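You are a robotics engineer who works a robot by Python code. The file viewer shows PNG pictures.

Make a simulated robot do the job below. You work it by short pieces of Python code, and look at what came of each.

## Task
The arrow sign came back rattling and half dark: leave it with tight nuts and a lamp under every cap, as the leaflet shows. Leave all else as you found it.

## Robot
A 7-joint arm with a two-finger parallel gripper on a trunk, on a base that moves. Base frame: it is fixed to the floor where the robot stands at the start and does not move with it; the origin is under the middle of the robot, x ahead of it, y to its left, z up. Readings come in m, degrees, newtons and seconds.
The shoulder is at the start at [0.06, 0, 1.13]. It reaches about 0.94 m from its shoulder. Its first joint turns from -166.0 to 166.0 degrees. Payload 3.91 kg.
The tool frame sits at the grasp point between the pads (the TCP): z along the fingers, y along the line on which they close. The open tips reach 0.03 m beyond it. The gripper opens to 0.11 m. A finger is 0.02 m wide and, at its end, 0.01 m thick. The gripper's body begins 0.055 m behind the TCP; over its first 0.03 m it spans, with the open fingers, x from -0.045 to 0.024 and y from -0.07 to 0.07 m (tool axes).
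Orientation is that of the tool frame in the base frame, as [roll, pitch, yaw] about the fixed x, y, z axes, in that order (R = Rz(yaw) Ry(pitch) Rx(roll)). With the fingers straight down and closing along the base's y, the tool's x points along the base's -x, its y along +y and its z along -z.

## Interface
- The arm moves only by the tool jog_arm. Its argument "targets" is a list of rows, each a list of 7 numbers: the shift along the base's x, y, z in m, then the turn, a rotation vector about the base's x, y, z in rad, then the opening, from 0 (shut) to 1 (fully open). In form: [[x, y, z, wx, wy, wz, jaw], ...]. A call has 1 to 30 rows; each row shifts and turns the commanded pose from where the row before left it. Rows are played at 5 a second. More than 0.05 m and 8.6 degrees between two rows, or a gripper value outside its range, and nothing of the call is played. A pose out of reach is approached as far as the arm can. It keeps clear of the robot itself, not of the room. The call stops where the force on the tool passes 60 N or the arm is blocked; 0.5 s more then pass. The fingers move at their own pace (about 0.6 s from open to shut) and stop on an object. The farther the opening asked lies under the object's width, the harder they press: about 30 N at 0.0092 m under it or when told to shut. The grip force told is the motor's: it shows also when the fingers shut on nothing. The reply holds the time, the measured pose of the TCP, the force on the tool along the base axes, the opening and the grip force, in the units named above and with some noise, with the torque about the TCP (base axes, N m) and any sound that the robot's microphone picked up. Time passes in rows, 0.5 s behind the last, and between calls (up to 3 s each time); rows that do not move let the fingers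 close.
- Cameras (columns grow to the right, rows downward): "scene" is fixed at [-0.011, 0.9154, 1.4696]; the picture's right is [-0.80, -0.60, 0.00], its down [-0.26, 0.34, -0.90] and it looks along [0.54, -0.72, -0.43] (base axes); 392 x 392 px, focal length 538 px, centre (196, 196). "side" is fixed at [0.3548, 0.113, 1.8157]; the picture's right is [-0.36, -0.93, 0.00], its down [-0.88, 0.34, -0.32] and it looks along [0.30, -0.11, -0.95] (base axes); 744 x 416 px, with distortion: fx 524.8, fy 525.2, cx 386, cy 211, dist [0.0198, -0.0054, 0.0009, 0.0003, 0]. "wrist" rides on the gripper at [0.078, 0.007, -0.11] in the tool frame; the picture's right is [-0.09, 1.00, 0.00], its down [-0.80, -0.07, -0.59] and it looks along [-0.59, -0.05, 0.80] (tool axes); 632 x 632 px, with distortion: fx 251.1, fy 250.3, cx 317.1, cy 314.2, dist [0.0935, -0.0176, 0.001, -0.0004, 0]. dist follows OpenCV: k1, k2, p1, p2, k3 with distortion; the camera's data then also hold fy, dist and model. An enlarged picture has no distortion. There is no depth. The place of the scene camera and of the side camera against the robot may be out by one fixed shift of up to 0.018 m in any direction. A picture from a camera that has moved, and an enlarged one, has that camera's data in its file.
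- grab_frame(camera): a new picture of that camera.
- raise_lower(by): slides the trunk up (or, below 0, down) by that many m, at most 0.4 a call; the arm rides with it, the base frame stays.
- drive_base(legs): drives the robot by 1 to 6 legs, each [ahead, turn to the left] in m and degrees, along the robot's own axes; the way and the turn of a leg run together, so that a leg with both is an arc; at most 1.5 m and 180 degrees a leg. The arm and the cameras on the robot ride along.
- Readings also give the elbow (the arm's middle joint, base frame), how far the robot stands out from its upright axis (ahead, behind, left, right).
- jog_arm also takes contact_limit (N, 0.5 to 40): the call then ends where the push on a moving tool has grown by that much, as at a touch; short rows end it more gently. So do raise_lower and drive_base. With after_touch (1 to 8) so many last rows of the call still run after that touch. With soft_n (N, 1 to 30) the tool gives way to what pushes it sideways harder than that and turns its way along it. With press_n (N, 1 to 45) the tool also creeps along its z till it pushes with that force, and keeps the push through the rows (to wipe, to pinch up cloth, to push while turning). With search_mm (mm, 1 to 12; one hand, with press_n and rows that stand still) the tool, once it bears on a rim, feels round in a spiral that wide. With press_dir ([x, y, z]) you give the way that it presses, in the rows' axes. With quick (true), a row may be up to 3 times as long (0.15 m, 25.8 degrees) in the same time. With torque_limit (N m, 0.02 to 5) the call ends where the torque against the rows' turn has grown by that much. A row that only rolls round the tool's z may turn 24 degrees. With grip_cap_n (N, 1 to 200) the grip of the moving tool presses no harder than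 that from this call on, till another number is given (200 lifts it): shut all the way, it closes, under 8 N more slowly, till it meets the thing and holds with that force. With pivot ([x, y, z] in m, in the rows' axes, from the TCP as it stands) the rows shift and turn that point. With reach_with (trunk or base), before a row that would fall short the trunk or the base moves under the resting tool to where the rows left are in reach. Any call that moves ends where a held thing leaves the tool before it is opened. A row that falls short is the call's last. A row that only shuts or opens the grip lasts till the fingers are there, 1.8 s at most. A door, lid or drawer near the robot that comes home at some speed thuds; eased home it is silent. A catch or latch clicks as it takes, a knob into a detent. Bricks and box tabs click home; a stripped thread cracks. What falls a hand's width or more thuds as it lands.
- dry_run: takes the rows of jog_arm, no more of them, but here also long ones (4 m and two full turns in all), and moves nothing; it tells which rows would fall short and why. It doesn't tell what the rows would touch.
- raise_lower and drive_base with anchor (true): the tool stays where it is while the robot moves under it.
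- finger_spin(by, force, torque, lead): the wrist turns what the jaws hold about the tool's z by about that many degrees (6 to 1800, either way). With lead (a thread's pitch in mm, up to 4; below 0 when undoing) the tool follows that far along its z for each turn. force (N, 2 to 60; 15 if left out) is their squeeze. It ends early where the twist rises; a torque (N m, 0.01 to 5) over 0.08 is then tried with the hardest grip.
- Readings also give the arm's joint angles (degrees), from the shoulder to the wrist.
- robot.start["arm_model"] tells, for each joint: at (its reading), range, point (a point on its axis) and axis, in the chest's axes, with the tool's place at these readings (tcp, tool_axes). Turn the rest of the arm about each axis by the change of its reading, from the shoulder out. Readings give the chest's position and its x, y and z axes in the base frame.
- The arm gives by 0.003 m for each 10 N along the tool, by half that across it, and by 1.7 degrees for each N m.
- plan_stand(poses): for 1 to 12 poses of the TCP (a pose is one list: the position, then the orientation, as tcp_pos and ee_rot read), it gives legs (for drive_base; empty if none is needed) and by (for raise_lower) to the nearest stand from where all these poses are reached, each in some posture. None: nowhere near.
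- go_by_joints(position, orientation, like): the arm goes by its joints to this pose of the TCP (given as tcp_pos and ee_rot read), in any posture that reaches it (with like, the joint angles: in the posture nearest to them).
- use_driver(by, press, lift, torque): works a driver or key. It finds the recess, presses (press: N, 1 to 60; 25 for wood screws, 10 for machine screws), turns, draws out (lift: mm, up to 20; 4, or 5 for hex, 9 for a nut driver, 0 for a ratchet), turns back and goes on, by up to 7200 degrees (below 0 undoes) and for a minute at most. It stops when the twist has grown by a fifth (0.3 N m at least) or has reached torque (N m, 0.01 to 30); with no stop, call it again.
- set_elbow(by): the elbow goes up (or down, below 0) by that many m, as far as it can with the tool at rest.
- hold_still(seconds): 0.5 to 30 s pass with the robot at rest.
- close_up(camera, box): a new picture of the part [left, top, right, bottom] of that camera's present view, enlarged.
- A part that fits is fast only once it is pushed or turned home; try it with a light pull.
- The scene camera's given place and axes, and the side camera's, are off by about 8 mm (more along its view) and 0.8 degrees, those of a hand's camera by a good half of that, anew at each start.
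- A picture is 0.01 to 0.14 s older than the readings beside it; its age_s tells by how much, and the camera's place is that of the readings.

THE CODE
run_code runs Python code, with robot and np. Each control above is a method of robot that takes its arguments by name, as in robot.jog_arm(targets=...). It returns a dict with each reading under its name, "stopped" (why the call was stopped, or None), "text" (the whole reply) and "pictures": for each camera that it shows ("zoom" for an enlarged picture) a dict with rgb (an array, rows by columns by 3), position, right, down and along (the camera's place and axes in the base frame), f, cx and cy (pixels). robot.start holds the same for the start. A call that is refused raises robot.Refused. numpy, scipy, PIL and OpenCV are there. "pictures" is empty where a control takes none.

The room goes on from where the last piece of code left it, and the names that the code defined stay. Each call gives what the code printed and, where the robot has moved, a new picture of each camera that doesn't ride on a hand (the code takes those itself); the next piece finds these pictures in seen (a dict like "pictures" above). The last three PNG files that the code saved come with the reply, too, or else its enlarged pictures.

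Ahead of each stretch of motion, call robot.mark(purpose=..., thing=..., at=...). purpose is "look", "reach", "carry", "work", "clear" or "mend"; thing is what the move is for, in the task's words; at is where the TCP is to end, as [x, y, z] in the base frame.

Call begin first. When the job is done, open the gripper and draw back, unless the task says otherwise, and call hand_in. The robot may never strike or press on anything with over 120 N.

Request:
begin()

```text
The code runs in /workdir/runs/start0.
clock: 0.0
tcp_pos: [0.3628, -0.1376, 1.0571]
ee_rot: [180.0, 0.0, -179.9]
force: [-1.3, 0.3, 0.5]
moment: [0.0, 0.0, -0.02]
grip_width: 0.1101
grip_force: 0.1
joint angles: [16.8, 6.0, -8.0, 133.7, 1.3, 40.3, -25.7]
elbow: [0.1309, -0.022, 1.5018]
trunk travel left (down, up): [-0.575, 0.035]
robot x, y, heading: [0.0021, 0.0009, 0.1]
stands out: [0.421, 0.25, 0.258, 0.258]
chest position: [0.0005, 0.0002, 1.1312]
chest axes: [[1.0, 0.0, 0.0], [0.0, 1.0, 0.0], [0.0, 0.0, 1.0]]
at 0 s; pictures: scene, side
```

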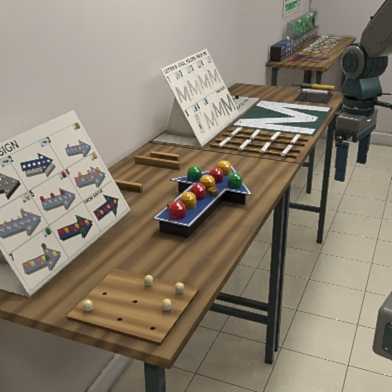

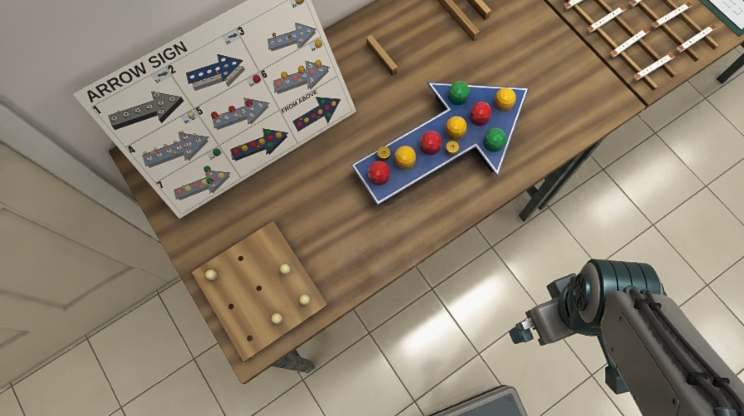

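```python
print(robot.start.keys())
print(robot.start['arm_model'])
for k,v in robot.start['pictures'].items():
    print(k,{a:b for a,b in v.items() if a!='rgb'})
from PIL import Image
import cv2
def save(p,n):
    Image.fromarray(np.asarray(p['rgb']).astype(np.uint8)).save(n)
r=robot.close_up(camera='side',box=[70,0,370,225]); save(r['pictures']['zoom'],'a.png')
print(r['text']); print({a:b for a,b in r['pictures']['zoom'].items() if a!='rgb'}, r['pictures']['zoom']['rgb'].shape)
r=robot.close_up(camera='side',box=[340,60,540,220]); save(r['pictures']['zoom'],'b.png')
r=robot.close_up(camera='scene',box=[140,140,270,250]); save(r['pictures']['zoom'],'c.png')
```

```text
dict_keys(['stopped', 'text', 'clock', 'tcp_pos', 'ee_rot', 'force', 'moment', 'grip_width', 'grip_force', 'joint angles', 'elbow', 'trunk travel left (down, up)', 'robot x, y, heading', 'stands out', 'chest position', 'chest axes', 'pictures', 'arm_model'])
{'at': [16.76, 6.0, -8.02, 133.75, 1.29, 40.32, -25.73], 'range': [[-164.0, 164.0], [-84.0, 118.0], [-147.0, 147.0], [2.0, 147.0], [-164.0, 164.0], [-115.0, 115.0], [-172.0, 172.0]], 'point': [[0.06, 0.0, -0.1599], [0.06, 0.0, 0.0001], [0.0714, -0.0035, 0.1134], [0.1321, -0.0273, 0.3741], [0.2238, -0.0705, 0.3131], [0.3625, -0.1373, 0.1316], [0.3625, -0.1373, 0.0616]], 'axis': [[0.0, 0.0, -1.0], [0.2883, 0.9575, 0.0], [0.1001, -0.0302, 0.9945], [0.4184, 0.9081, -0.0146], [0.5829, -0.2808, -0.7625], [0.434, 0.9009, 0.0001], [0.0, 0.0001, -1.0]], 'slides': [False, False, False, False, False, False, False], 'tcp': [0.3625, -0.1373, -0.0734], 'tool_axes': [[-1.0, 0.0, 0.0], [0.0, 1.0, 0.0001], [0.0, 0.0001, -1.0]]}
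scene {'position': array([-0.011 ,  0.9154,  1.4696]), 'right': array([-0.7991, -0.6012,  0.    ]), 'down': array([-0.257 ,  0.3417, -0.904 ]), 'along': array([ 0.5435, -0.7224, -0.4276]), 'f': 538.5, 'cx': 196.0, 'cy': 196.0, 'age_s': 0.094}
wrist {'position': array([ 0.285 , -0.1296,  1.1669]), 'right': array([8.820e-02, 9.961e-01, 3.000e-04]), 'down': array([ 0.8008, -0.0711,  0.5947]), 'along': array([ 0.5924, -0.0522, -0.804 ]), 'f': 251.1, 'cx': 317.1, 'cy': 314.2, 'fy': 250.3, 'dist': array([ 0.0935, -0.0176,  0.001 , -0.0004,  0.    ]), 'model': 'radial', 'age_s': 0.047}
side {'position': array([0.3548, 0.113 , 1.8157]), 'right': array([-0.3551, -0.9348,  0.    ]), 'down': array([-0.8845,  0.336 , -0.3237]), 'along': array([ 0.3026, -0.1149, -0.9462]), 'f': 524.8, 'cx': 386.0, 'cy': 211.0, 'fy': 525.2, 'dist': array([ 0.0198, -0.0054,  0.0009,  0.0003,  0.    ]), 'model': 'radial', 'age_s': 0.097}
1.86 times; it has an f, cx and cy of its own
{'position': array([0.3548, 0.113 , 1.8157]), 'right': array([-0.3551, -0.9348,  0.    ]), 'down': array([-0.8845,  0.336 , -0.3237]), 'along': array([ 0.3026, -0.1149, -0.9462]), 'f': 974.8, 'cx': 678.5, 'cy': 390.8, 'age_s': 0.097} (417, 744, 3)
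at 0 s; pictures: a.png, b.png, c.png
```

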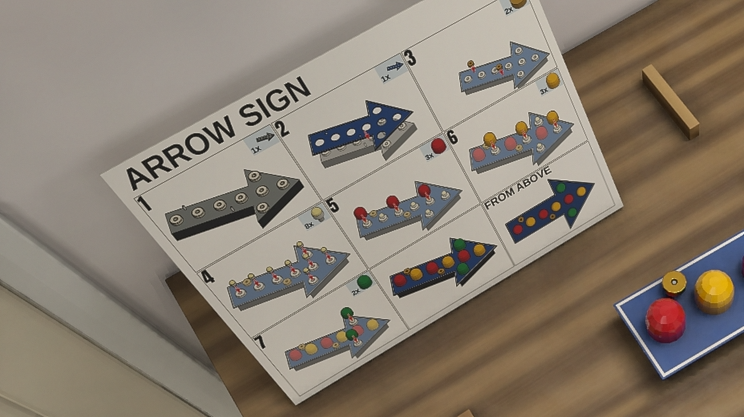

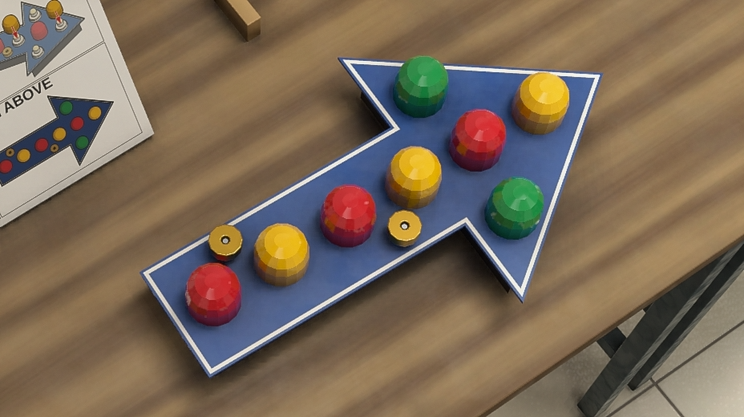

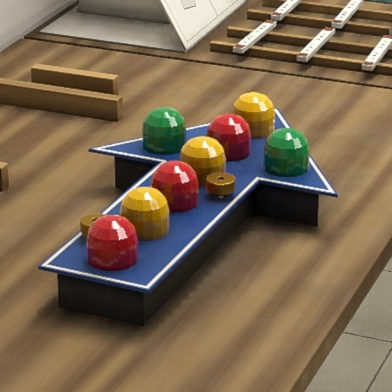

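```python
r=robot.close_up(camera='side',box=[90,55,215,145]); save(r['pictures']['zoom'],'a.png')
r=robot.close_up(camera='side',box=[225,0,350,90]); save(r['pictures']['zoom'],'b.png')
r=robot.close_up(camera='side',box=[125,120,250,210]); save(r['pictures']['zoom'],'c.png')
```

```text
at 0 s; pictures: a.png, b.png, c.png
```

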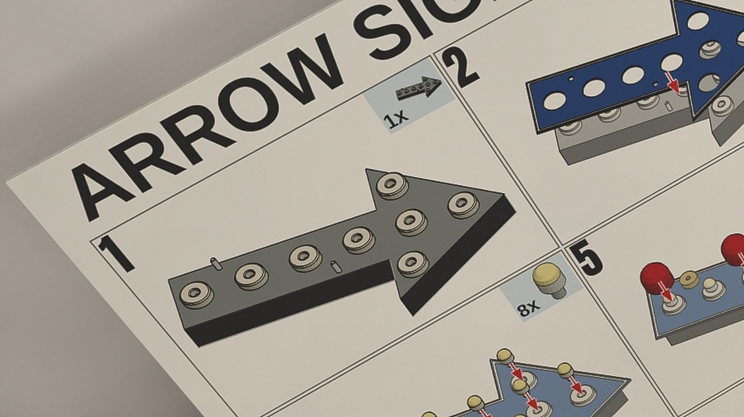

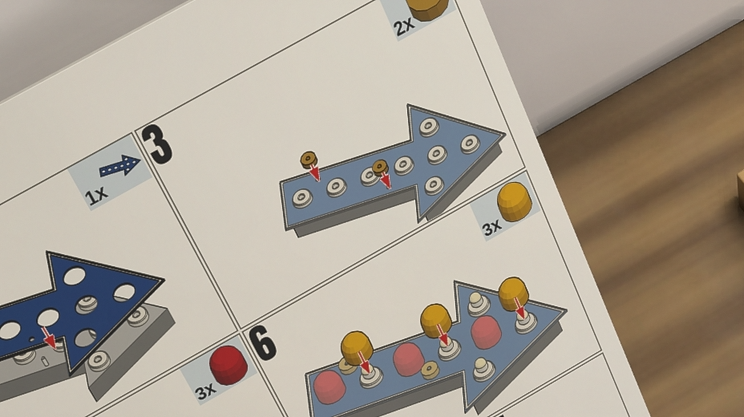

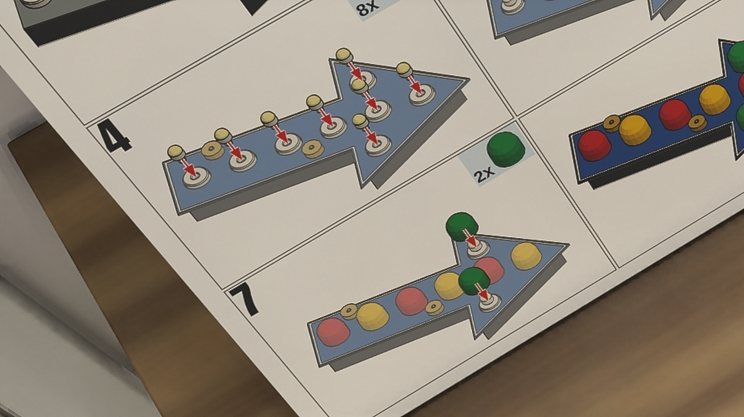

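```python
r=robot.close_up(camera='side',box=[225,70,350,170]); save(r['pictures']['zoom'],'a.png')
r=robot.close_up(camera='scene',box=[0,110,130,290]); save(r['pictures']['zoom'],'b.png')
r=robot.close_up(camera='side',box=[180,215,340,365]); save(r['pictures']['zoom'],'c.png')
```

```text
at 0 s; pictures: a.png, b.png, c.png
```

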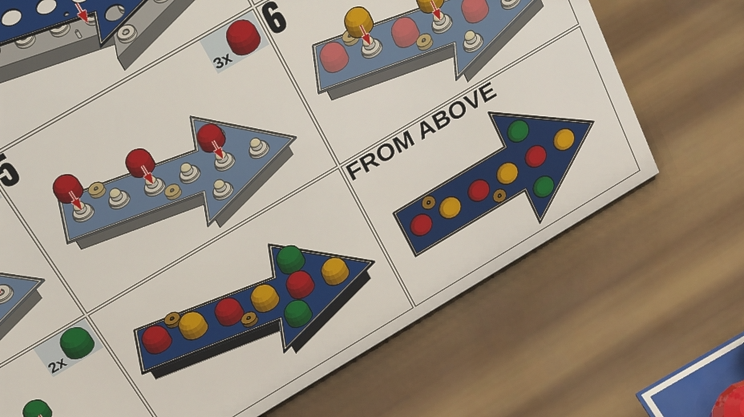

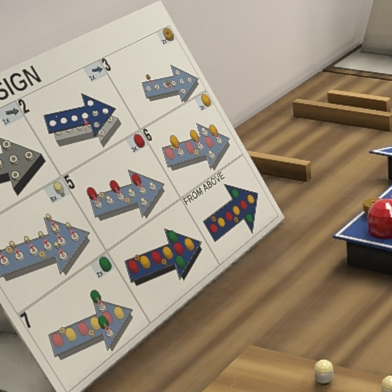

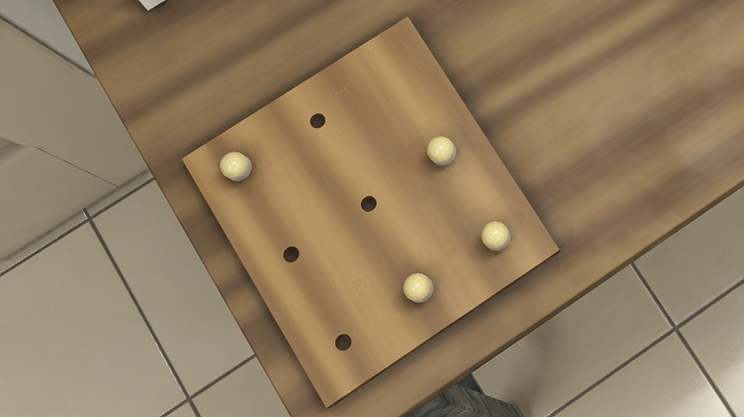

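```python
r=robot.close_up(camera='side',box=[350,125,474,195]); save(r['pictures']['zoom'],'a.png'); zA=r['pictures']['zoom']
r=robot.close_up(camera='side',box=[415,78,545,162]); save(r['pictures']['zoom'],'b.png'); zB=r['pictures']['zoom']
r=robot.close_up(camera='scene',box=[152,165,222,235]); p=r['pictures']['zoom']; zC=p
Image.fromarray(p['rgb']).resize((900,900),Image.LANCZOS).save('c.png')
for z in (zA,zB,zC): print({a:b for a,b in z.items() if a!='rgb'}, z['rgb'].shape)
```

```text
{'position': array([0.3548, 0.113 , 1.8157]), 'right': array([-0.3551, -0.9348,  0.    ]), 'down': array([-0.8845,  0.336 , -0.3237]), 'along': array([ 0.3026, -0.1149, -0.9462]), 'f': 3126.2, 'cx': 217.2, 'cy': 511.9, 'age_s': 0.097} (417, 744, 3)
{'position': array([0.3548, 0.113 , 1.8157]), 'right': array([-0.3551, -0.9348,  0.    ]), 'down': array([-0.8845,  0.336 , -0.3237]), 'along': array([ 0.3026, -0.1149, -0.9462]), 'f': 2605.7, 'cx': -93.9, 'cy': 659.6, 'age_s': 0.097} (417, 744, 3)
{'position': array([-0.011 ,  0.9154,  1.4696]), 'right': array([-0.7991, -0.6012,  0.    ]), 'down': array([-0.257 ,  0.3417, -0.904 ]), 'along': array([ 0.5435, -0.7224, -0.4276]), 'f': 3015.6, 'cx': 246.4, 'cy': 173.6, 'age_s': 0.094} (392, 392, 3)
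at 0 s; pictures: a.png, b.png, c.png
```

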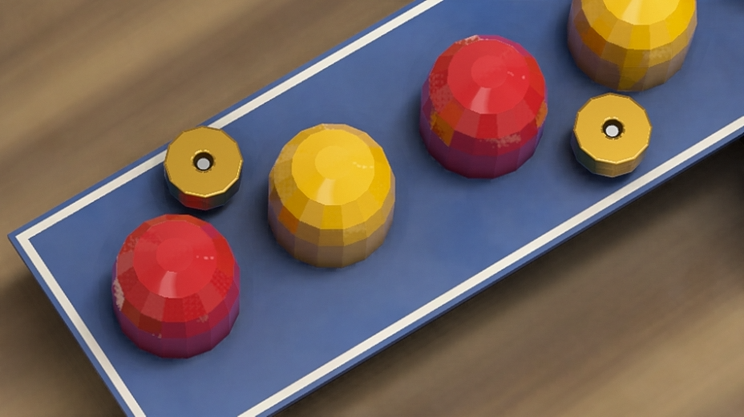

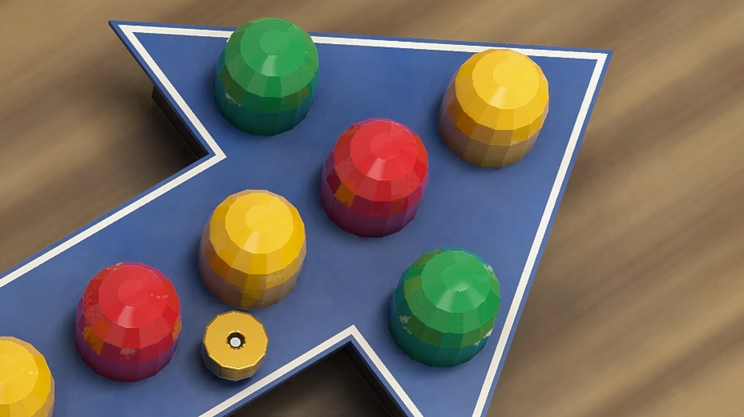

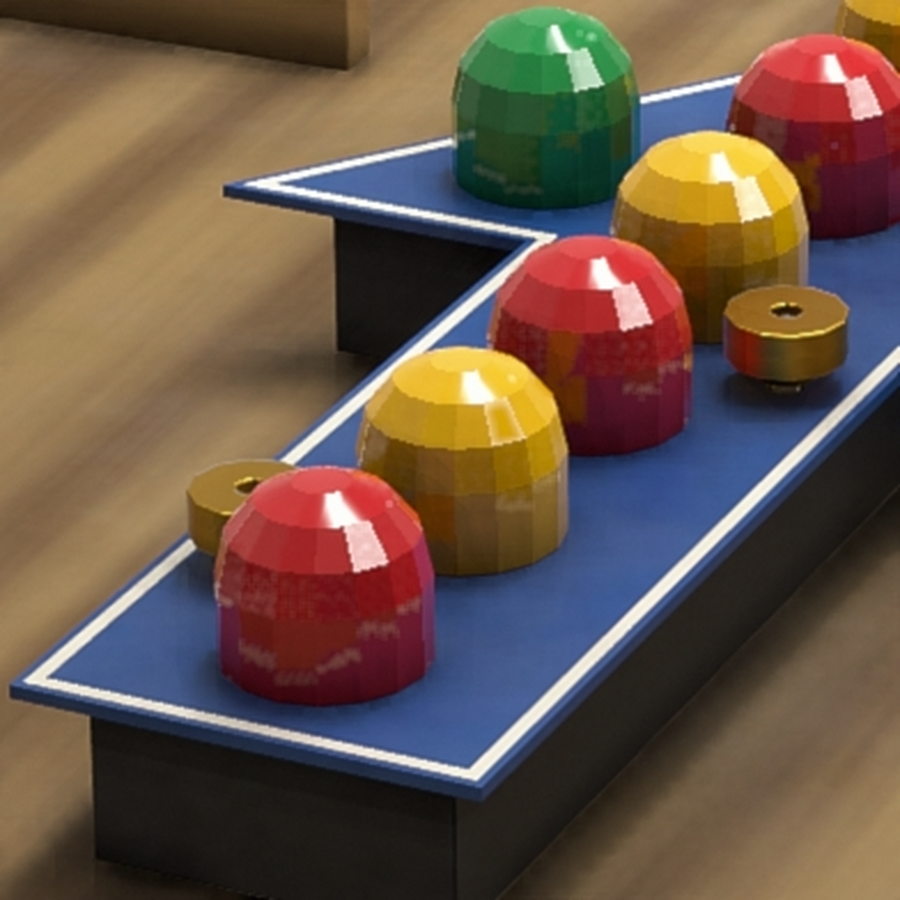

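```python
def ray(p,u,v):
    if 'dist' in p and p.get('dist') is not None:
        K=np.array([[p['f'],0,p['cx']],[0,p.get('fy',p['f']),p['cy']],[0,0,1.]])
        xy=cv2.undistortPoints(np.array([[[u,v]]],float),K,np.array(p['dist'],float))[0,0]
    else:
        xy=np.array([(u-p['cx'])/p['f'],(v-p['cy'])/p.get('fy',p['f'])])
    d=np.array(p['along'])+xy[0]*np.array(p['right'])+xy[1]*np.array(p['down'])
    return np.array(p['position'],float),d/np.linalg.norm(d)
def tri(rays):
    A=np.zeros((3,3));b=np.zeros(3)
    for o,d in rays:
        M=np.eye(3)-np.outer(d,d);A+=M;b+=M@o
    x=np.linalg.solve(A,b)
    return x,[np.linalg.norm((np.eye(3)-np.outer(d,d))@(x-o)) for o,d in rays]
def onz(p,u,v,z):
    o,d=ray(p,u,v);return o+d*(z-o[2])/d[2]
def proj(p,X):
    X=np.atleast_2d(X)-np.array(p['position'])
    c=np.stack([X@np.array(p['right']),X@np.array(p['down']),X@np.array(p['along'])],1)
    K=np.array([[p['f'],0,p['cx']],[0,p.get('fy',p['f']),p['cy']],[0,0,1.]])
    d=np.array(p['dist'],float) if p.get('dist') is not None else np.zeros(5)
    return cv2.projectPoints(c,np.zeros(3),np.zeros(3),K,d)[0][:,0]
np.set_printoptions(precision=4,suppress=True,linewidth=160)
s=392/900
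pairs={'nut2':((zA,612,129),(787,311)),'nut1':((zA,203,161),(252,486)),
'cornerL':((zA,8,236),(10,686)),'wing':((zB,109,21),(223,186)),'inner':((zB,226,157),(556,236)),
'cap0':((zA,177,255),(326,478)),'cap1':((zA,334,163),(462,358)),'cap2':((zA,489,72),(590,246)),'cap3':((zB,256,222),(711,140)),'capG':((zB,270,43),(547,16))}
for k,((z,u,v),(a,b)) in pairs.items():
    print(k,tri([ray(z,u,v),ray(zC,a*s,b*s)]))
r=robot.close_up(camera='scene',box=[60,245,210,375]); zT=r['pictures']['zoom']; Image.fromarray(zT['rgb']).resize((900,900),Image.LANCZOS).save('a.png')
r=robot.close_up(camera='scene',box=[130,262,195,327]); zT2=r['pictures']['zoom']; Image.fromarray(zT2['rgb']).resize((900,900),Image.LANCZOS).save('b.png')
r=robot.grab_frame(camera='wrist'); save(r['pictures']['wrist'],'c.png')
```

```text
nut2 (array([ 0.744 , -0.1732,  0.8626]), [np.float64(0.004686533419220314), np.float64(0.004686533419220263)])
nut1 (array([ 0.7815, -0.0406,  0.8623]), [np.float64(0.004165404266503824), np.float64(0.0041654042665038755)])
cornerL (array([0.7866, 0.0281, 0.8445]), [np.float64(0.00396731720650561), np.float64(0.003967317206505596)])
wing (array([ 0.9115, -0.1886,  0.8418]), [np.float64(0.004335538749268779), np.float64(0.004335538749268355)])
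inner (array([ 0.8319, -0.209 ,  0.8435]), [np.float64(0.004734407757591898), np.float64(0.004734407757591711)])
cap0 (array([ 0.7434, -0.0172,  0.8843]), [np.float64(0.004188761076369078), np.float64(0.004188761076369109)])
cap1 (array([ 0.7561, -0.0768,  0.8841]), [np.float64(0.00438644156002226), np.float64(0.004386441560022375)])
cap2 (array([ 0.769 , -0.137 ,  0.8837]), [np.float64(0.004507697522659255), np.float64(0.004507697522659452)])
cap3 (array([ 0.78  , -0.1949,  0.885 ]), [np.float64(0.004453877269650951), np.float64(0.004453877269651001)])
capG (array([ 0.8545, -0.2341,  0.8827]), [np.float64(0.003810957483585789), np.float64(0.0038109574835858934)])
at 0 s; pictures: a.png, b.png, c.png
```

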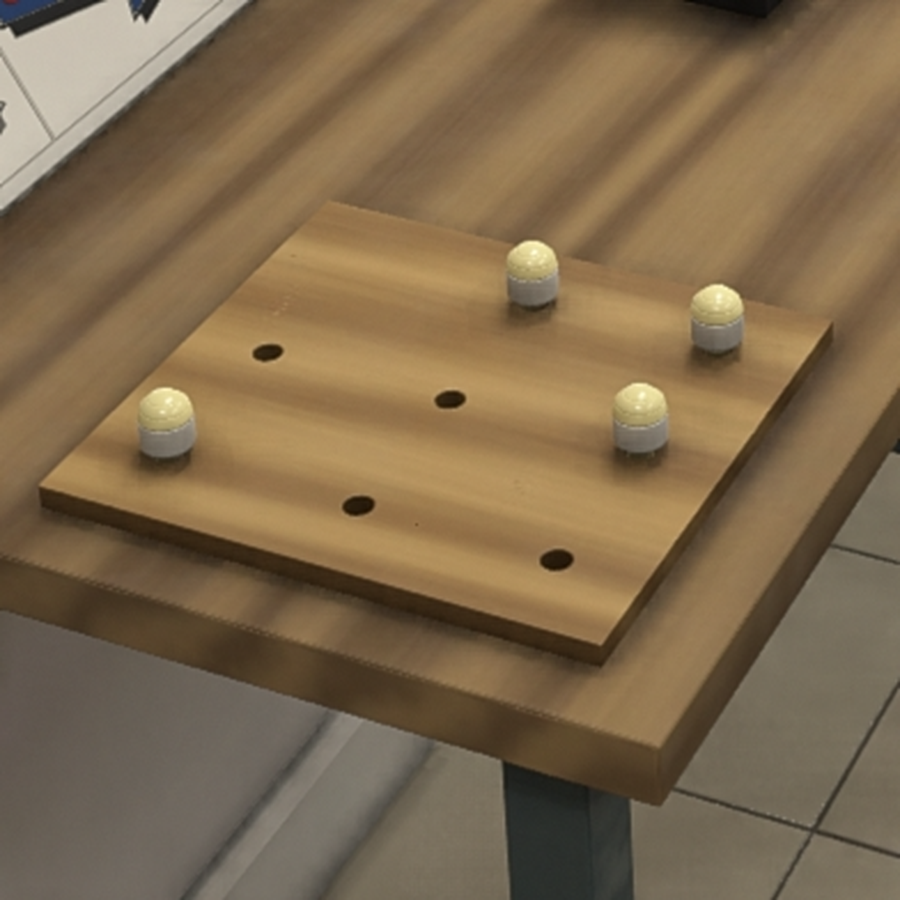

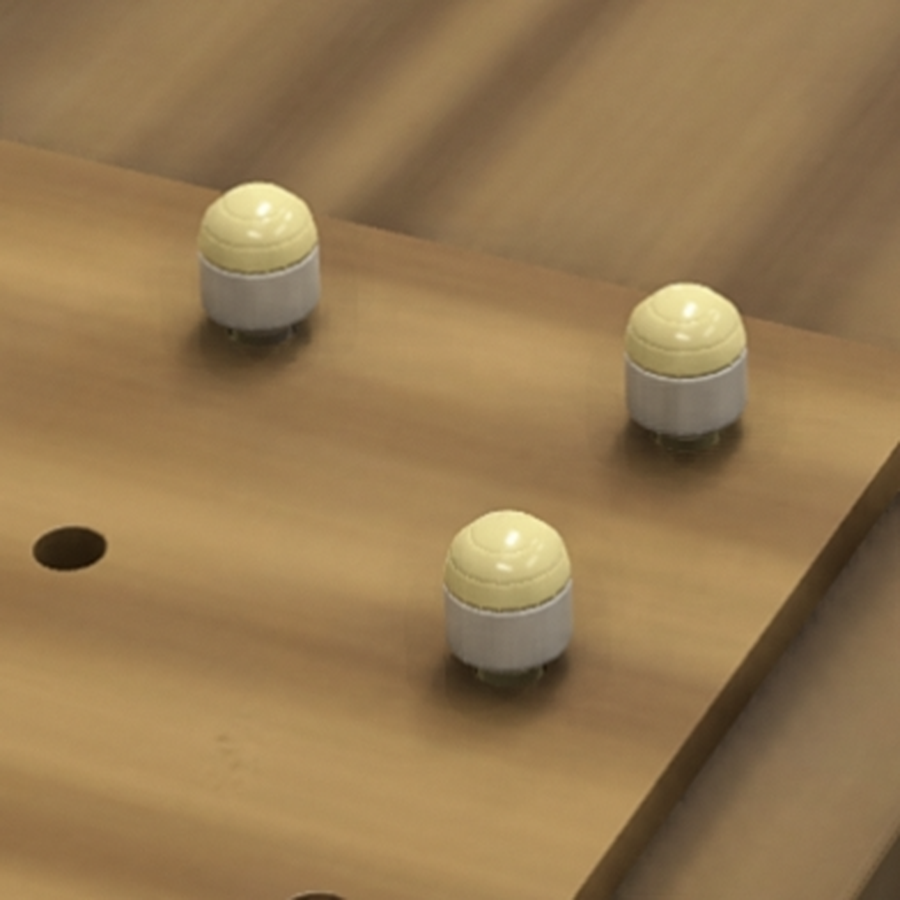

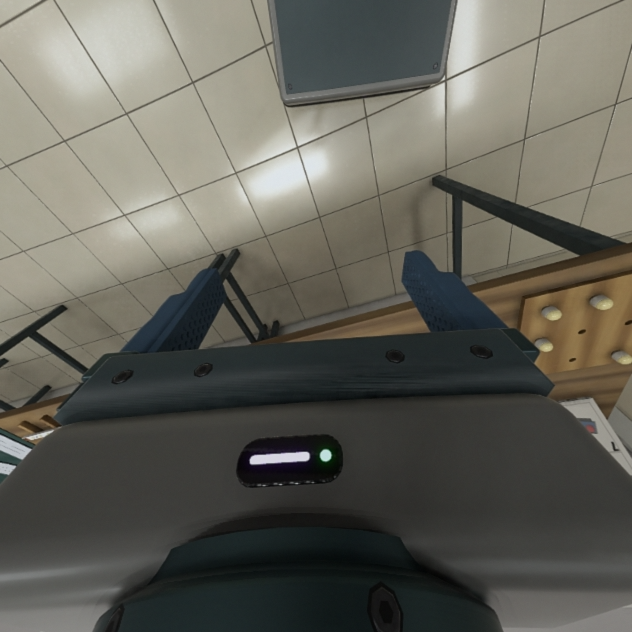

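```python
r=robot.close_up(camera='side',box=[90,85,214,155]); p=r['pictures']['zoom']
Image.fromarray(p['rgb']).resize((1488,834),Image.LANCZOS).save('a.png')
r=robot.close_up(camera='side',box=[135,110,259,180]); p=r['pictures']['zoom']
Image.fromarray(p['rgb']).resize((1488,834),Image.LANCZOS).save('b.png')
r=robot.close_up(camera='side',box=[180,215,340,365]); zS=r['pictures']['zoom']
tp={'h1':((318,120),(268,352)),'h2':((368,203),(450,399)),'h3':((291,254),(358,505)),'h4':((343,342),(557,559)),
'c1':((408,17),(332,201)),'c2':((559,250),(833,322)),'c3':((327,406),(602,646)),'c4':((183,159),(40,487)),
'L1':((440,149),(532,265)),'L2':((495,234),(717,309)),'L3':((417,286),(640,409)),'L4':((234,164),(166,414))}
for k,(a,b) in tp.items():
    print(k,tri([ray(zS,*a),ray(zT,b[0]*s,b[1]*s)]))
side0=robot.start['pictures']['side']; scene0=robot.start['pictures']['scene']
print('table corner',tri([ray(side0,242,381),ray(zT,660*s,746*s)]))
```

```text
h1 (array([0.6888, 0.2935, 0.8115]), [np.float64(0.0031990056442057044), np.float64(0.003199005644205392)])
h2 (array([0.6193, 0.2769, 0.813 ]), [np.float64(0.0031869896366921798), np.float64(0.0031869896366922413)])
h3 (array([0.6043, 0.336 , 0.813 ]), [np.float64(0.003309832694308103), np.float64(0.0033098326943081574)])
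h4 (array([0.535 , 0.3187, 0.8142]), [np.float64(0.0033415538237987993), np.float64(0.0033415538237988964)])
c1 (array([0.7393, 0.212 , 0.811 ]), [np.float64(0.00283633817157105), np.float64(0.002836338171570885)])
c2 (array([0.5423, 0.1641, 0.8134]), [np.float64(0.0037181310768226398), np.float64(0.003718131076822645)])
c3 (array([0.4989, 0.3401, 0.813 ]), [np.float64(0.003029377904658911), np.float64(0.0030293779046589825)])
c4 (array([0.6954, 0.3894, 0.8107]), [np.float64(0.0030003604440584763), np.float64(0.0030003604440587296)])
L1 (array([0.6339, 0.2177, 0.8286]), [np.float64(0.0034802131618552903), np.float64(0.003480213161855303)])
L2 (array([0.5648, 0.2003, 0.8294]), [np.float64(0.003711236952295242), np.float64(0.00371123695229514)])
L3 (array([0.5501, 0.2595, 0.8295]), [np.float64(0.0034667859102146944), np.float64(0.0034667859102144776)])
L4 (array([0.6738, 0.3529, 0.8276]), [np.float64(0.0029307311995126796), np.float64(0.0029307311995128435)])
table corner (array([0.4668, 0.3541, 0.8022]), [np.float64(0.0016285247169847091), np.float64(0.0016285247169845812)])
at 0 s; pictures: a.png, b.png
```

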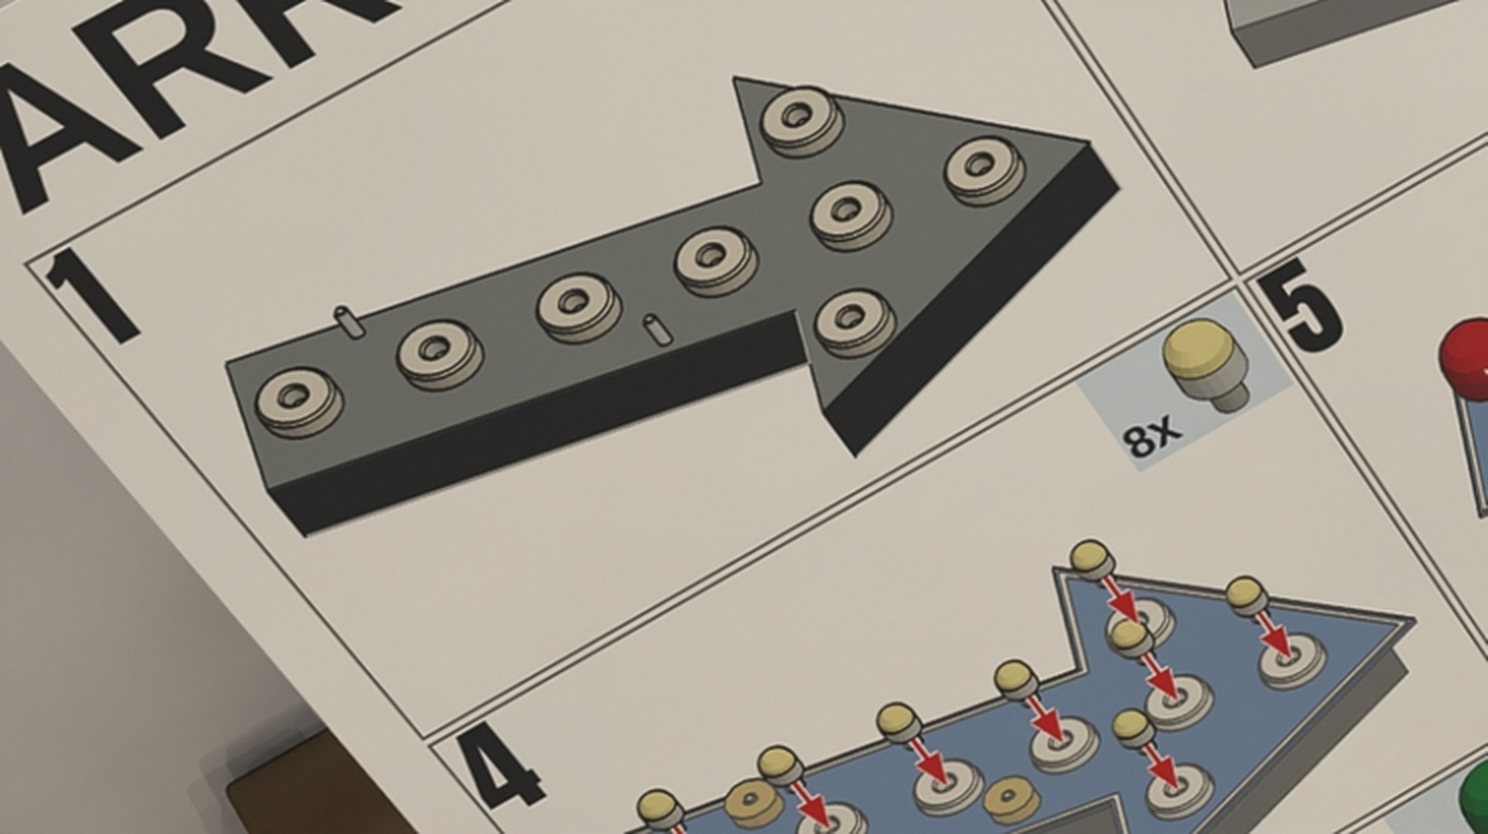

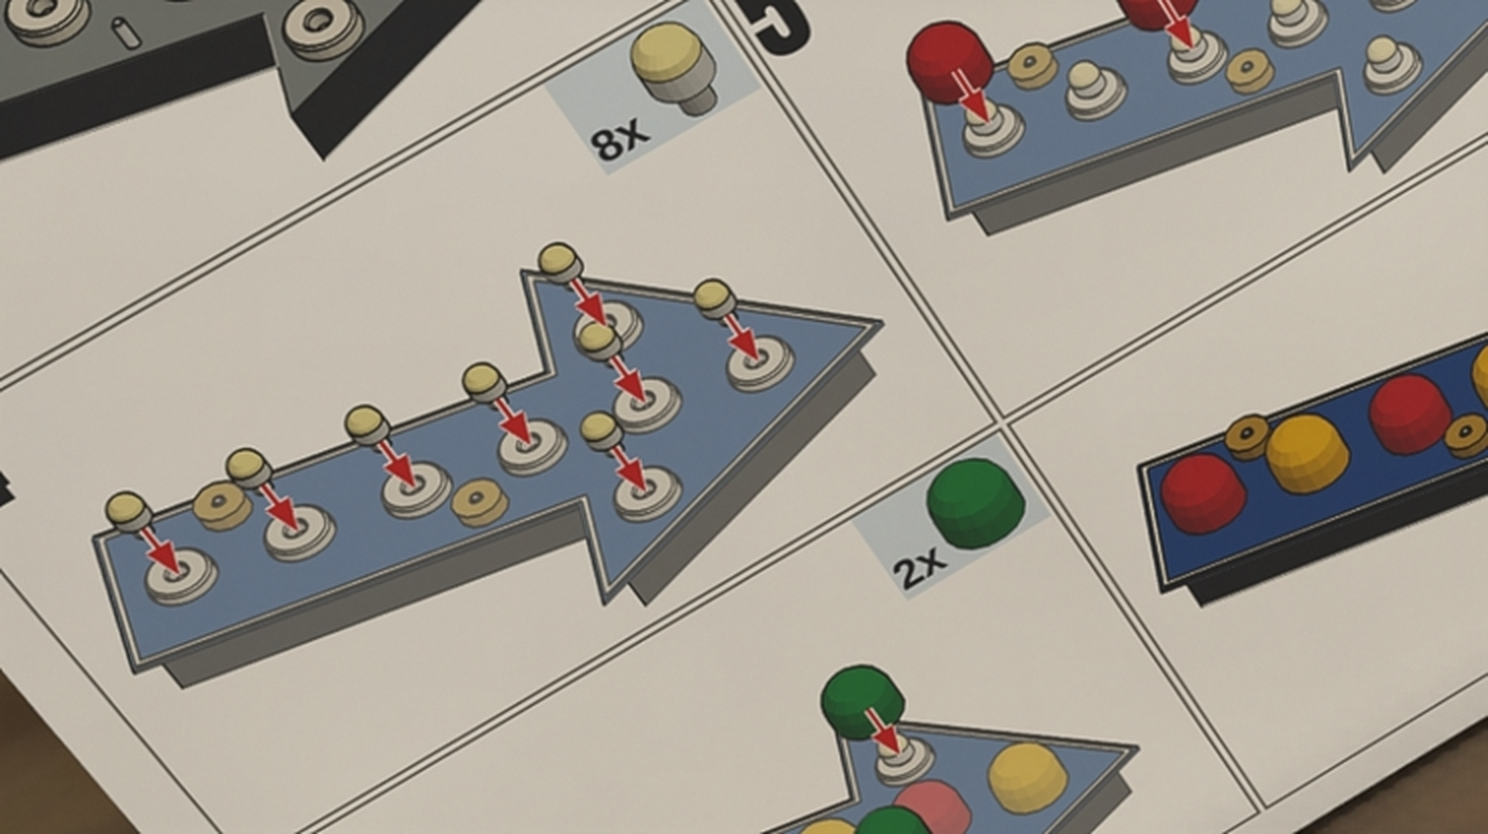

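```python
r=robot.close_up(camera='scene',box=[310,90,392,195]); zG=r['pictures']['zoom']
Image.fromarray(zG['rgb']).resize((900,900),Image.LANCZOS).save('a.png')
r=robot.close_up(camera='side',box=[490,290,614,360]); zG2=r['pictures']['zoom']; save(zG2,'b.png')
print(proj(zG,[[0.3628,-0.1376+0.055,1.027],[0.3628,-0.1376-0.055,1.027]])/s, proj(zG2,[[0.3628,-0.1376+0.055,1.027]]))
C={'c0':(zA,177,255),'c1':(zA,334,163),'c2':(zA,489,72),'c3':(zB,256,222),'c4':(zB,381,150),'c5':(zB,503,79),'gF':(zB,270,43),'gN':(zB,450,281)}
for k,(z,u,v) in C.items(): print(k,onz(z,u,v,0.884))
for k,(z,u,v) in {'n1':(zA,203,161),'n2':(zA,612,129)}.items(): print(k,onz(z,u,v,0.8625))
print('edge',onz(side0,242,381,0.802),onz(side0,643,103,0.802),'leg foot',onz(side0,305,366,0.0),'base',onz(side0,515,386,0.3),onz(side0,515,386,0.2))
print(robot.plan_stand(poses=[[0.8545,-0.234,0.88,180,0,101.6],[0.805,-0.313,0.88,180,0,101.6],[0.674,0.353,0.85,180,0,101.6],[0.55,0.26,0.85,180,0,101.6],[0.8545,-0.234,0.96,180,0,101.6]]))
```

```text
[[469.1541 755.2164]
 [641.8433 619.9834]] [[116.486  272.4266]]
c0 [ 0.7396 -0.0192  0.884 ]
c1 [ 0.7521 -0.0788  0.884 ]
c2 [ 0.7646 -0.1388  0.884 ]
c3 [ 0.7763 -0.1971  0.884 ]
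c4 [ 0.7884 -0.2574  0.884 ]
c5 [ 0.8007 -0.3175  0.884 ]
gF [ 0.8501 -0.2352  0.884 ]
gN [ 0.7247 -0.2588  0.884 ]
n1 [ 0.7775 -0.0424  0.8625]
n2 [ 0.7397 -0.1752  0.8625]
edge [0.4654 0.3532 0.802 ] [ 0.7129 -0.6233  0.802 ] leg foot [0.5239 0.336  0.    ] base [ 0.2429 -0.2211  0.3   ] [ 0.2356 -0.2432  0.2   ]
{'stopped': None, 'text': 'legs: [[0.0, -18.4], [0.2372, 0.0], [0.0, 18.4]]\nby: 0.0', 'legs': [[0.0, -18.4], [0.2372, 0.0], [0.0, 18.4]], 'by': 0.0, 'pictures': {}}
at 0 s; pictures: scene, side, a.png, b.png
```

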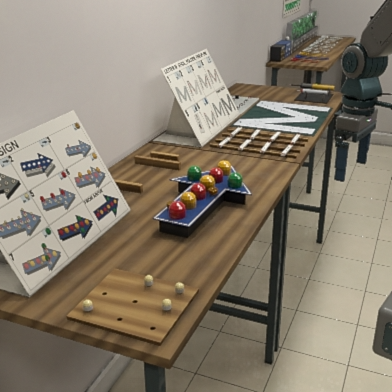

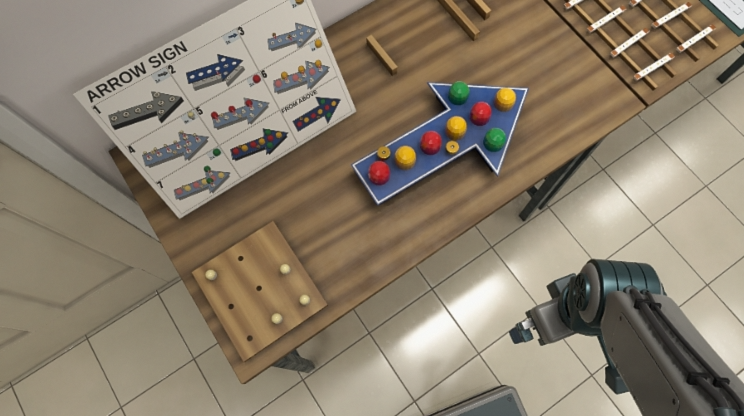

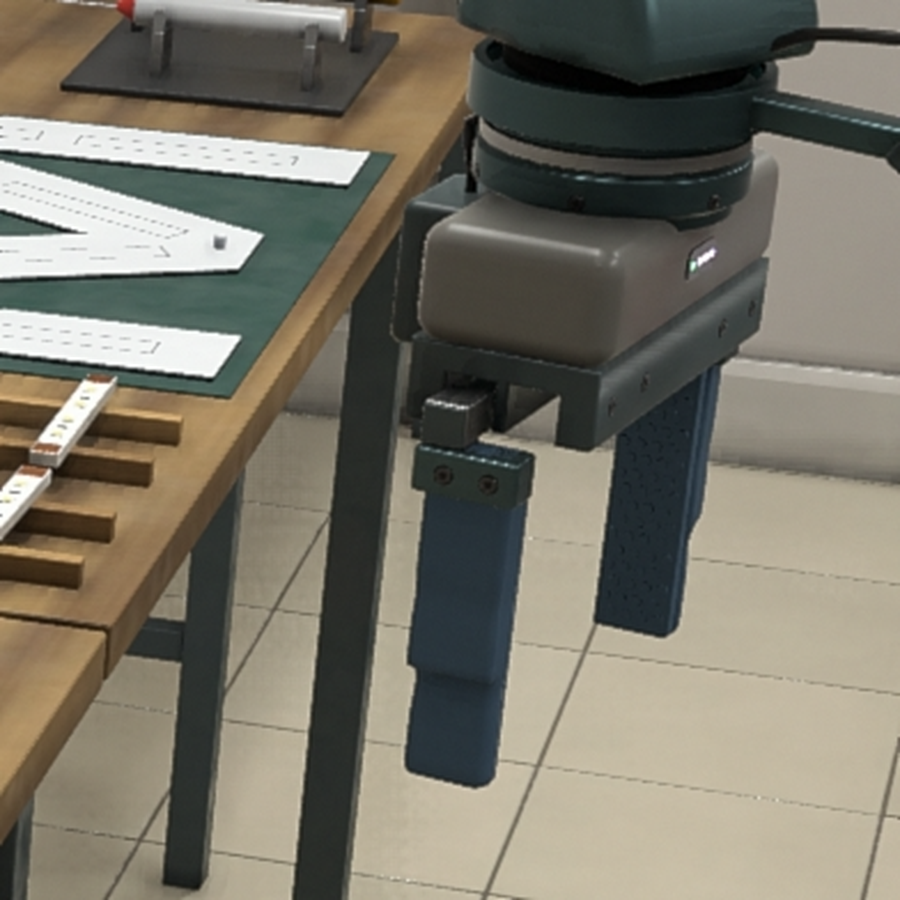

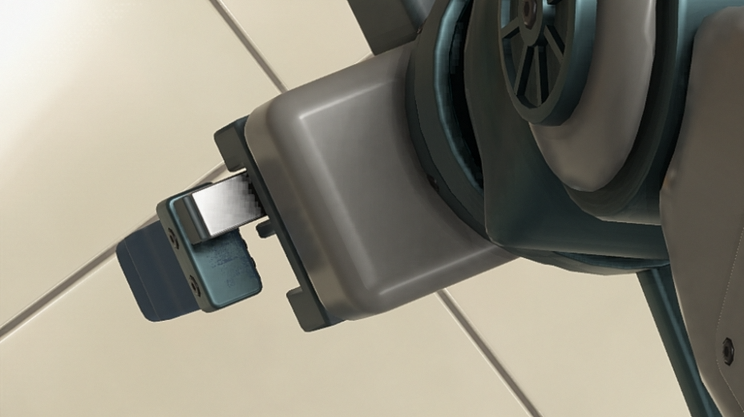

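```python
from scipy.spatial.transform import Rotation as Rot
import pickle
w_open=robot.grab_frame(camera='wrist')['pictures']['wrist']
zf1=robot.close_up(camera='wrist',box=[380,230,486,336])['pictures']['zoom']
zf2=robot.close_up(camera='wrist',box=[150,230,256,336])['pictures']['zoom']
Image.fromarray(np.hstack([zf2['rgb'],zf1['rgb']])).save('a.png')
robot.mark(purpose='reach',thing='arrow sign',at=[0.573,-0.138,1.057])
r=robot.drive_base(legs=[[0.21,0]]); print(r['text']); last=r
g=robot.grab_frame(camera='wrist'); print(g.keys(), g['text']); W=[g['pictures']['wrist']]; save(W[-1],'b.png')
print({a:b for a,b in W[-1].items() if a!='rgb'})
```

```text
clock: 1.8
tcp_pos: [0.5761, -0.1388, 1.057]
ee_rot: [180.0, 0.0, 179.8]
force: [0.2, 0.5, 0.0]
moment: [-0.02, -0.03, 0.03]
grip_width: 0.1101
grip_force: 0.0
joint angles: [16.8, 6.0, -8.0, 133.7, 1.3, 40.3, -25.7]
elbow: [0.3441, -0.0259, 1.504]
trunk travel left (down, up): [-0.575, 0.035]
robot x, y, heading: [0.2154, -0.0027, -0.3]
stands out: [0.421, 0.25, 0.258, 0.258]
chest position: [0.2139, 0.0004, 1.1302]
chest axes: [[1.0, -0.0031, 0.0005], [0.0031, 1.0, -0.0001], [-0.0005, 0.0001, 1.0]]
dict_keys(['stopped', 'text', 'taken', 'pictures']) taken
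{'position': array([ 0.4986, -0.1315,  1.1672]), 'right': array([ 0.0923,  0.9957, -0.0004]), 'down': array([ 0.8003, -0.074 ,  0.595 ]), 'along': array([ 0.5925, -0.0552, -0.8037]), 'f': 251.1, 'cx': 317.1, 'cy': 314.2, 'fy': 250.3, 'dist': array([ 0.0935, -0.0176,  0.001 , -0.0004,  0.    ]), 'model': 'radial', 'age_s': 0.04}
at 2 s; pictures: scene, side, a.png, b.png
```

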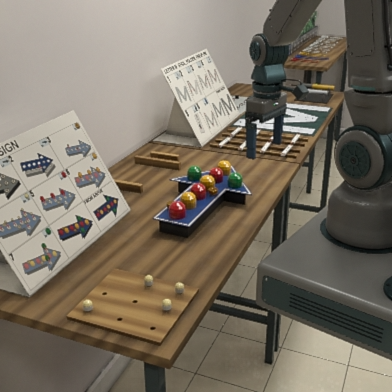

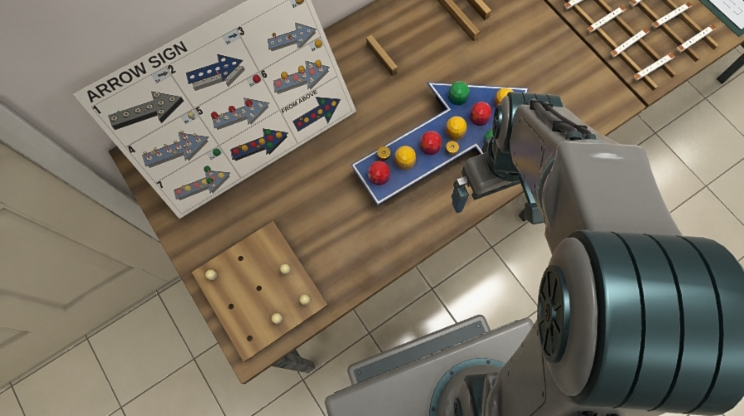

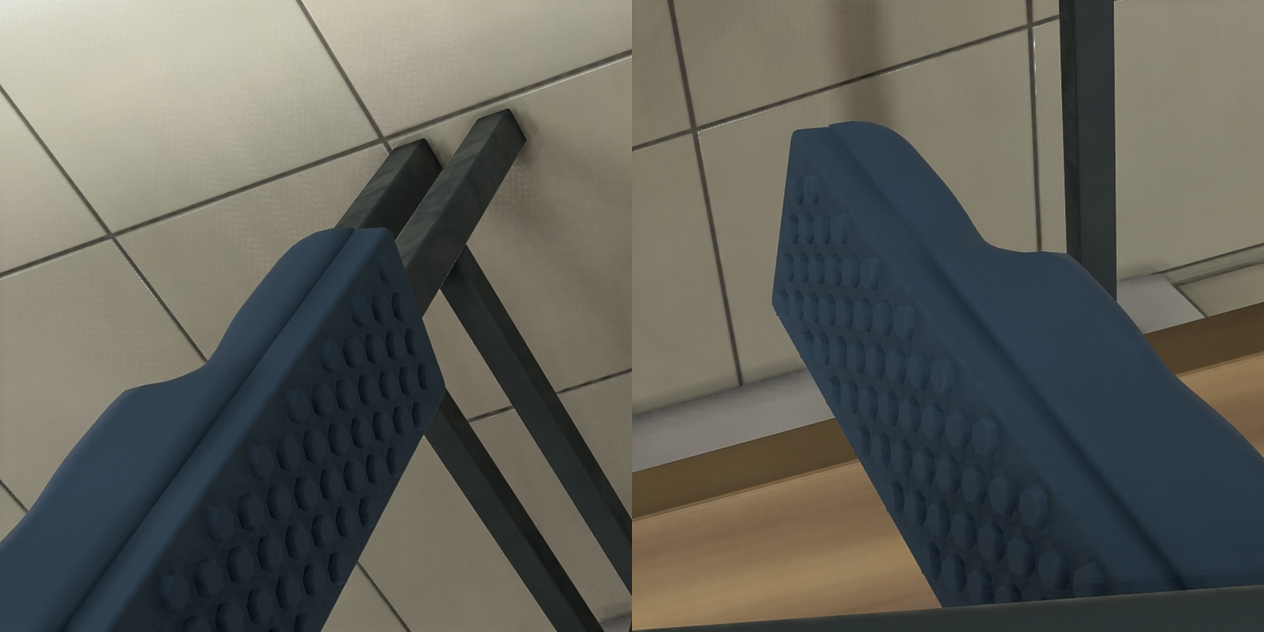

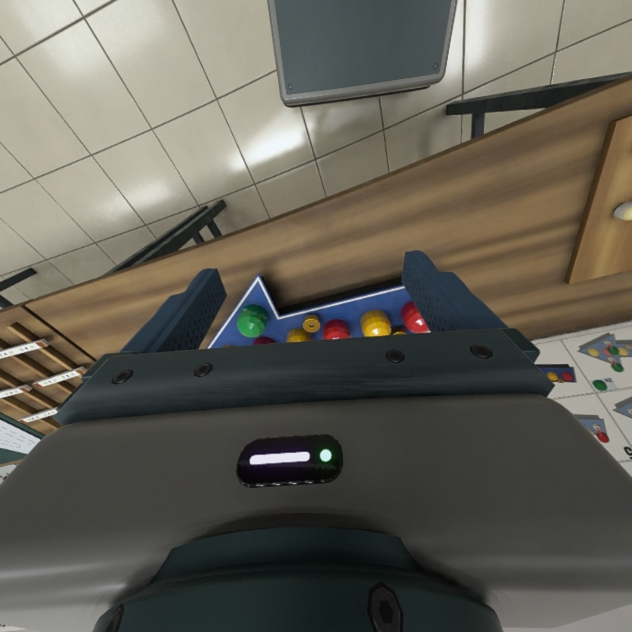

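```python
def zoom(cam,cx,cy,half):
    return robot.close_up(camera=cam,box=[int(round(cx-half)),int(round(cy-half)),int(round(cx+half)),int(round(cy+half))])['pictures']['zoom']
v1a=zoom('wrist',280,310,53); v1b=zoom('wrist',365,310,53)
for v in (v1a,v1b): print({a:b for a,b in v.items() if a!='rgb'})
Image.fromarray(np.hstack([v1a['rgb'],v1b['rgb']])).save('a.png')
def up(p,n,k=2):
    im=Image.fromarray(p['rgb']); im.resize((int(im.width*k),int(im.height*k)),Image.LANCZOS).save(n)
def bright(p,n,k=2,g=2.2):
    a=np.clip(p['rgb'].astype(float)*g,0,255).astype(np.uint8)
    im=Image.fromarray(a); im.resize((int(im.width*k),int(im.height*k)),Image.LANCZOS).save(n)
bright(zf1,'b.png'); bright(zf2,'c.png')
print({a:b for a,b in zf1.items() if a!='rgb'}); print({a:b for a,b in zf2.items() if a!='rgb'})
print({a:b for a,b in w_open.items() if a!='rgb'})
```

```text
{'position': array([ 0.4986, -0.1315,  1.1672]), 'right': array([ 0.0923,  0.9957, -0.0004]), 'down': array([ 0.8003, -0.074 ,  0.595 ]), 'along': array([ 0.5925, -0.0552, -0.8037]), 'f': 1499.2, 'cx': 534.3, 'cy': 341.0, 'age_s': 0.04}
{'position': array([ 0.4986, -0.1315,  1.1672]), 'right': array([ 0.0923,  0.9957, -0.0004]), 'down': array([ 0.8003, -0.074 ,  0.595 ]), 'along': array([ 0.5925, -0.0552, -0.8037]), 'f': 1498.2, 'cx': 34.2, 'cy': 340.8, 'age_s': 0.04}
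{'position': array([ 0.285 , -0.1296,  1.1669]), 'right': array([0.0882, 0.9961, 0.0003]), 'down': array([ 0.8008, -0.0711,  0.5947]), 'along': array([ 0.5924, -0.0522, -0.804 ]), 'f': 1510.8, 'cx': -360.9, 'cy': 501.3, 'age_s': 0.047}
{'position': array([ 0.285 , -0.1296,  1.1669]), 'right': array([0.0882, 0.9961, 0.0003]), 'down': array([ 0.8008, -0.0711,  0.5947]), 'along': array([ 0.5924, -0.0522, -0.804 ]), 'f': 1511.9, 'cx': 982.4, 'cy': 501.3, 'age_s': 0.047}
{'position': array([ 0.285 , -0.1296,  1.1669]), 'right': array([0.0882, 0.9961, 0.0003]), 'down': array([ 0.8008, -0.0711,  0.5947]), 'along': array([ 0.5924, -0.0522, -0.804 ]), 'f': 251.1, 'cx': 317.1, 'cy': 314.2, 'fy': 250.3, 'dist': array([ 0.0935, -0.0176,  0.001 , -0.0004,  0.    ]), 'model': 'radial', 'age_s': 0.047}
at 2 s; pictures: a.png, b.png, c.png
```

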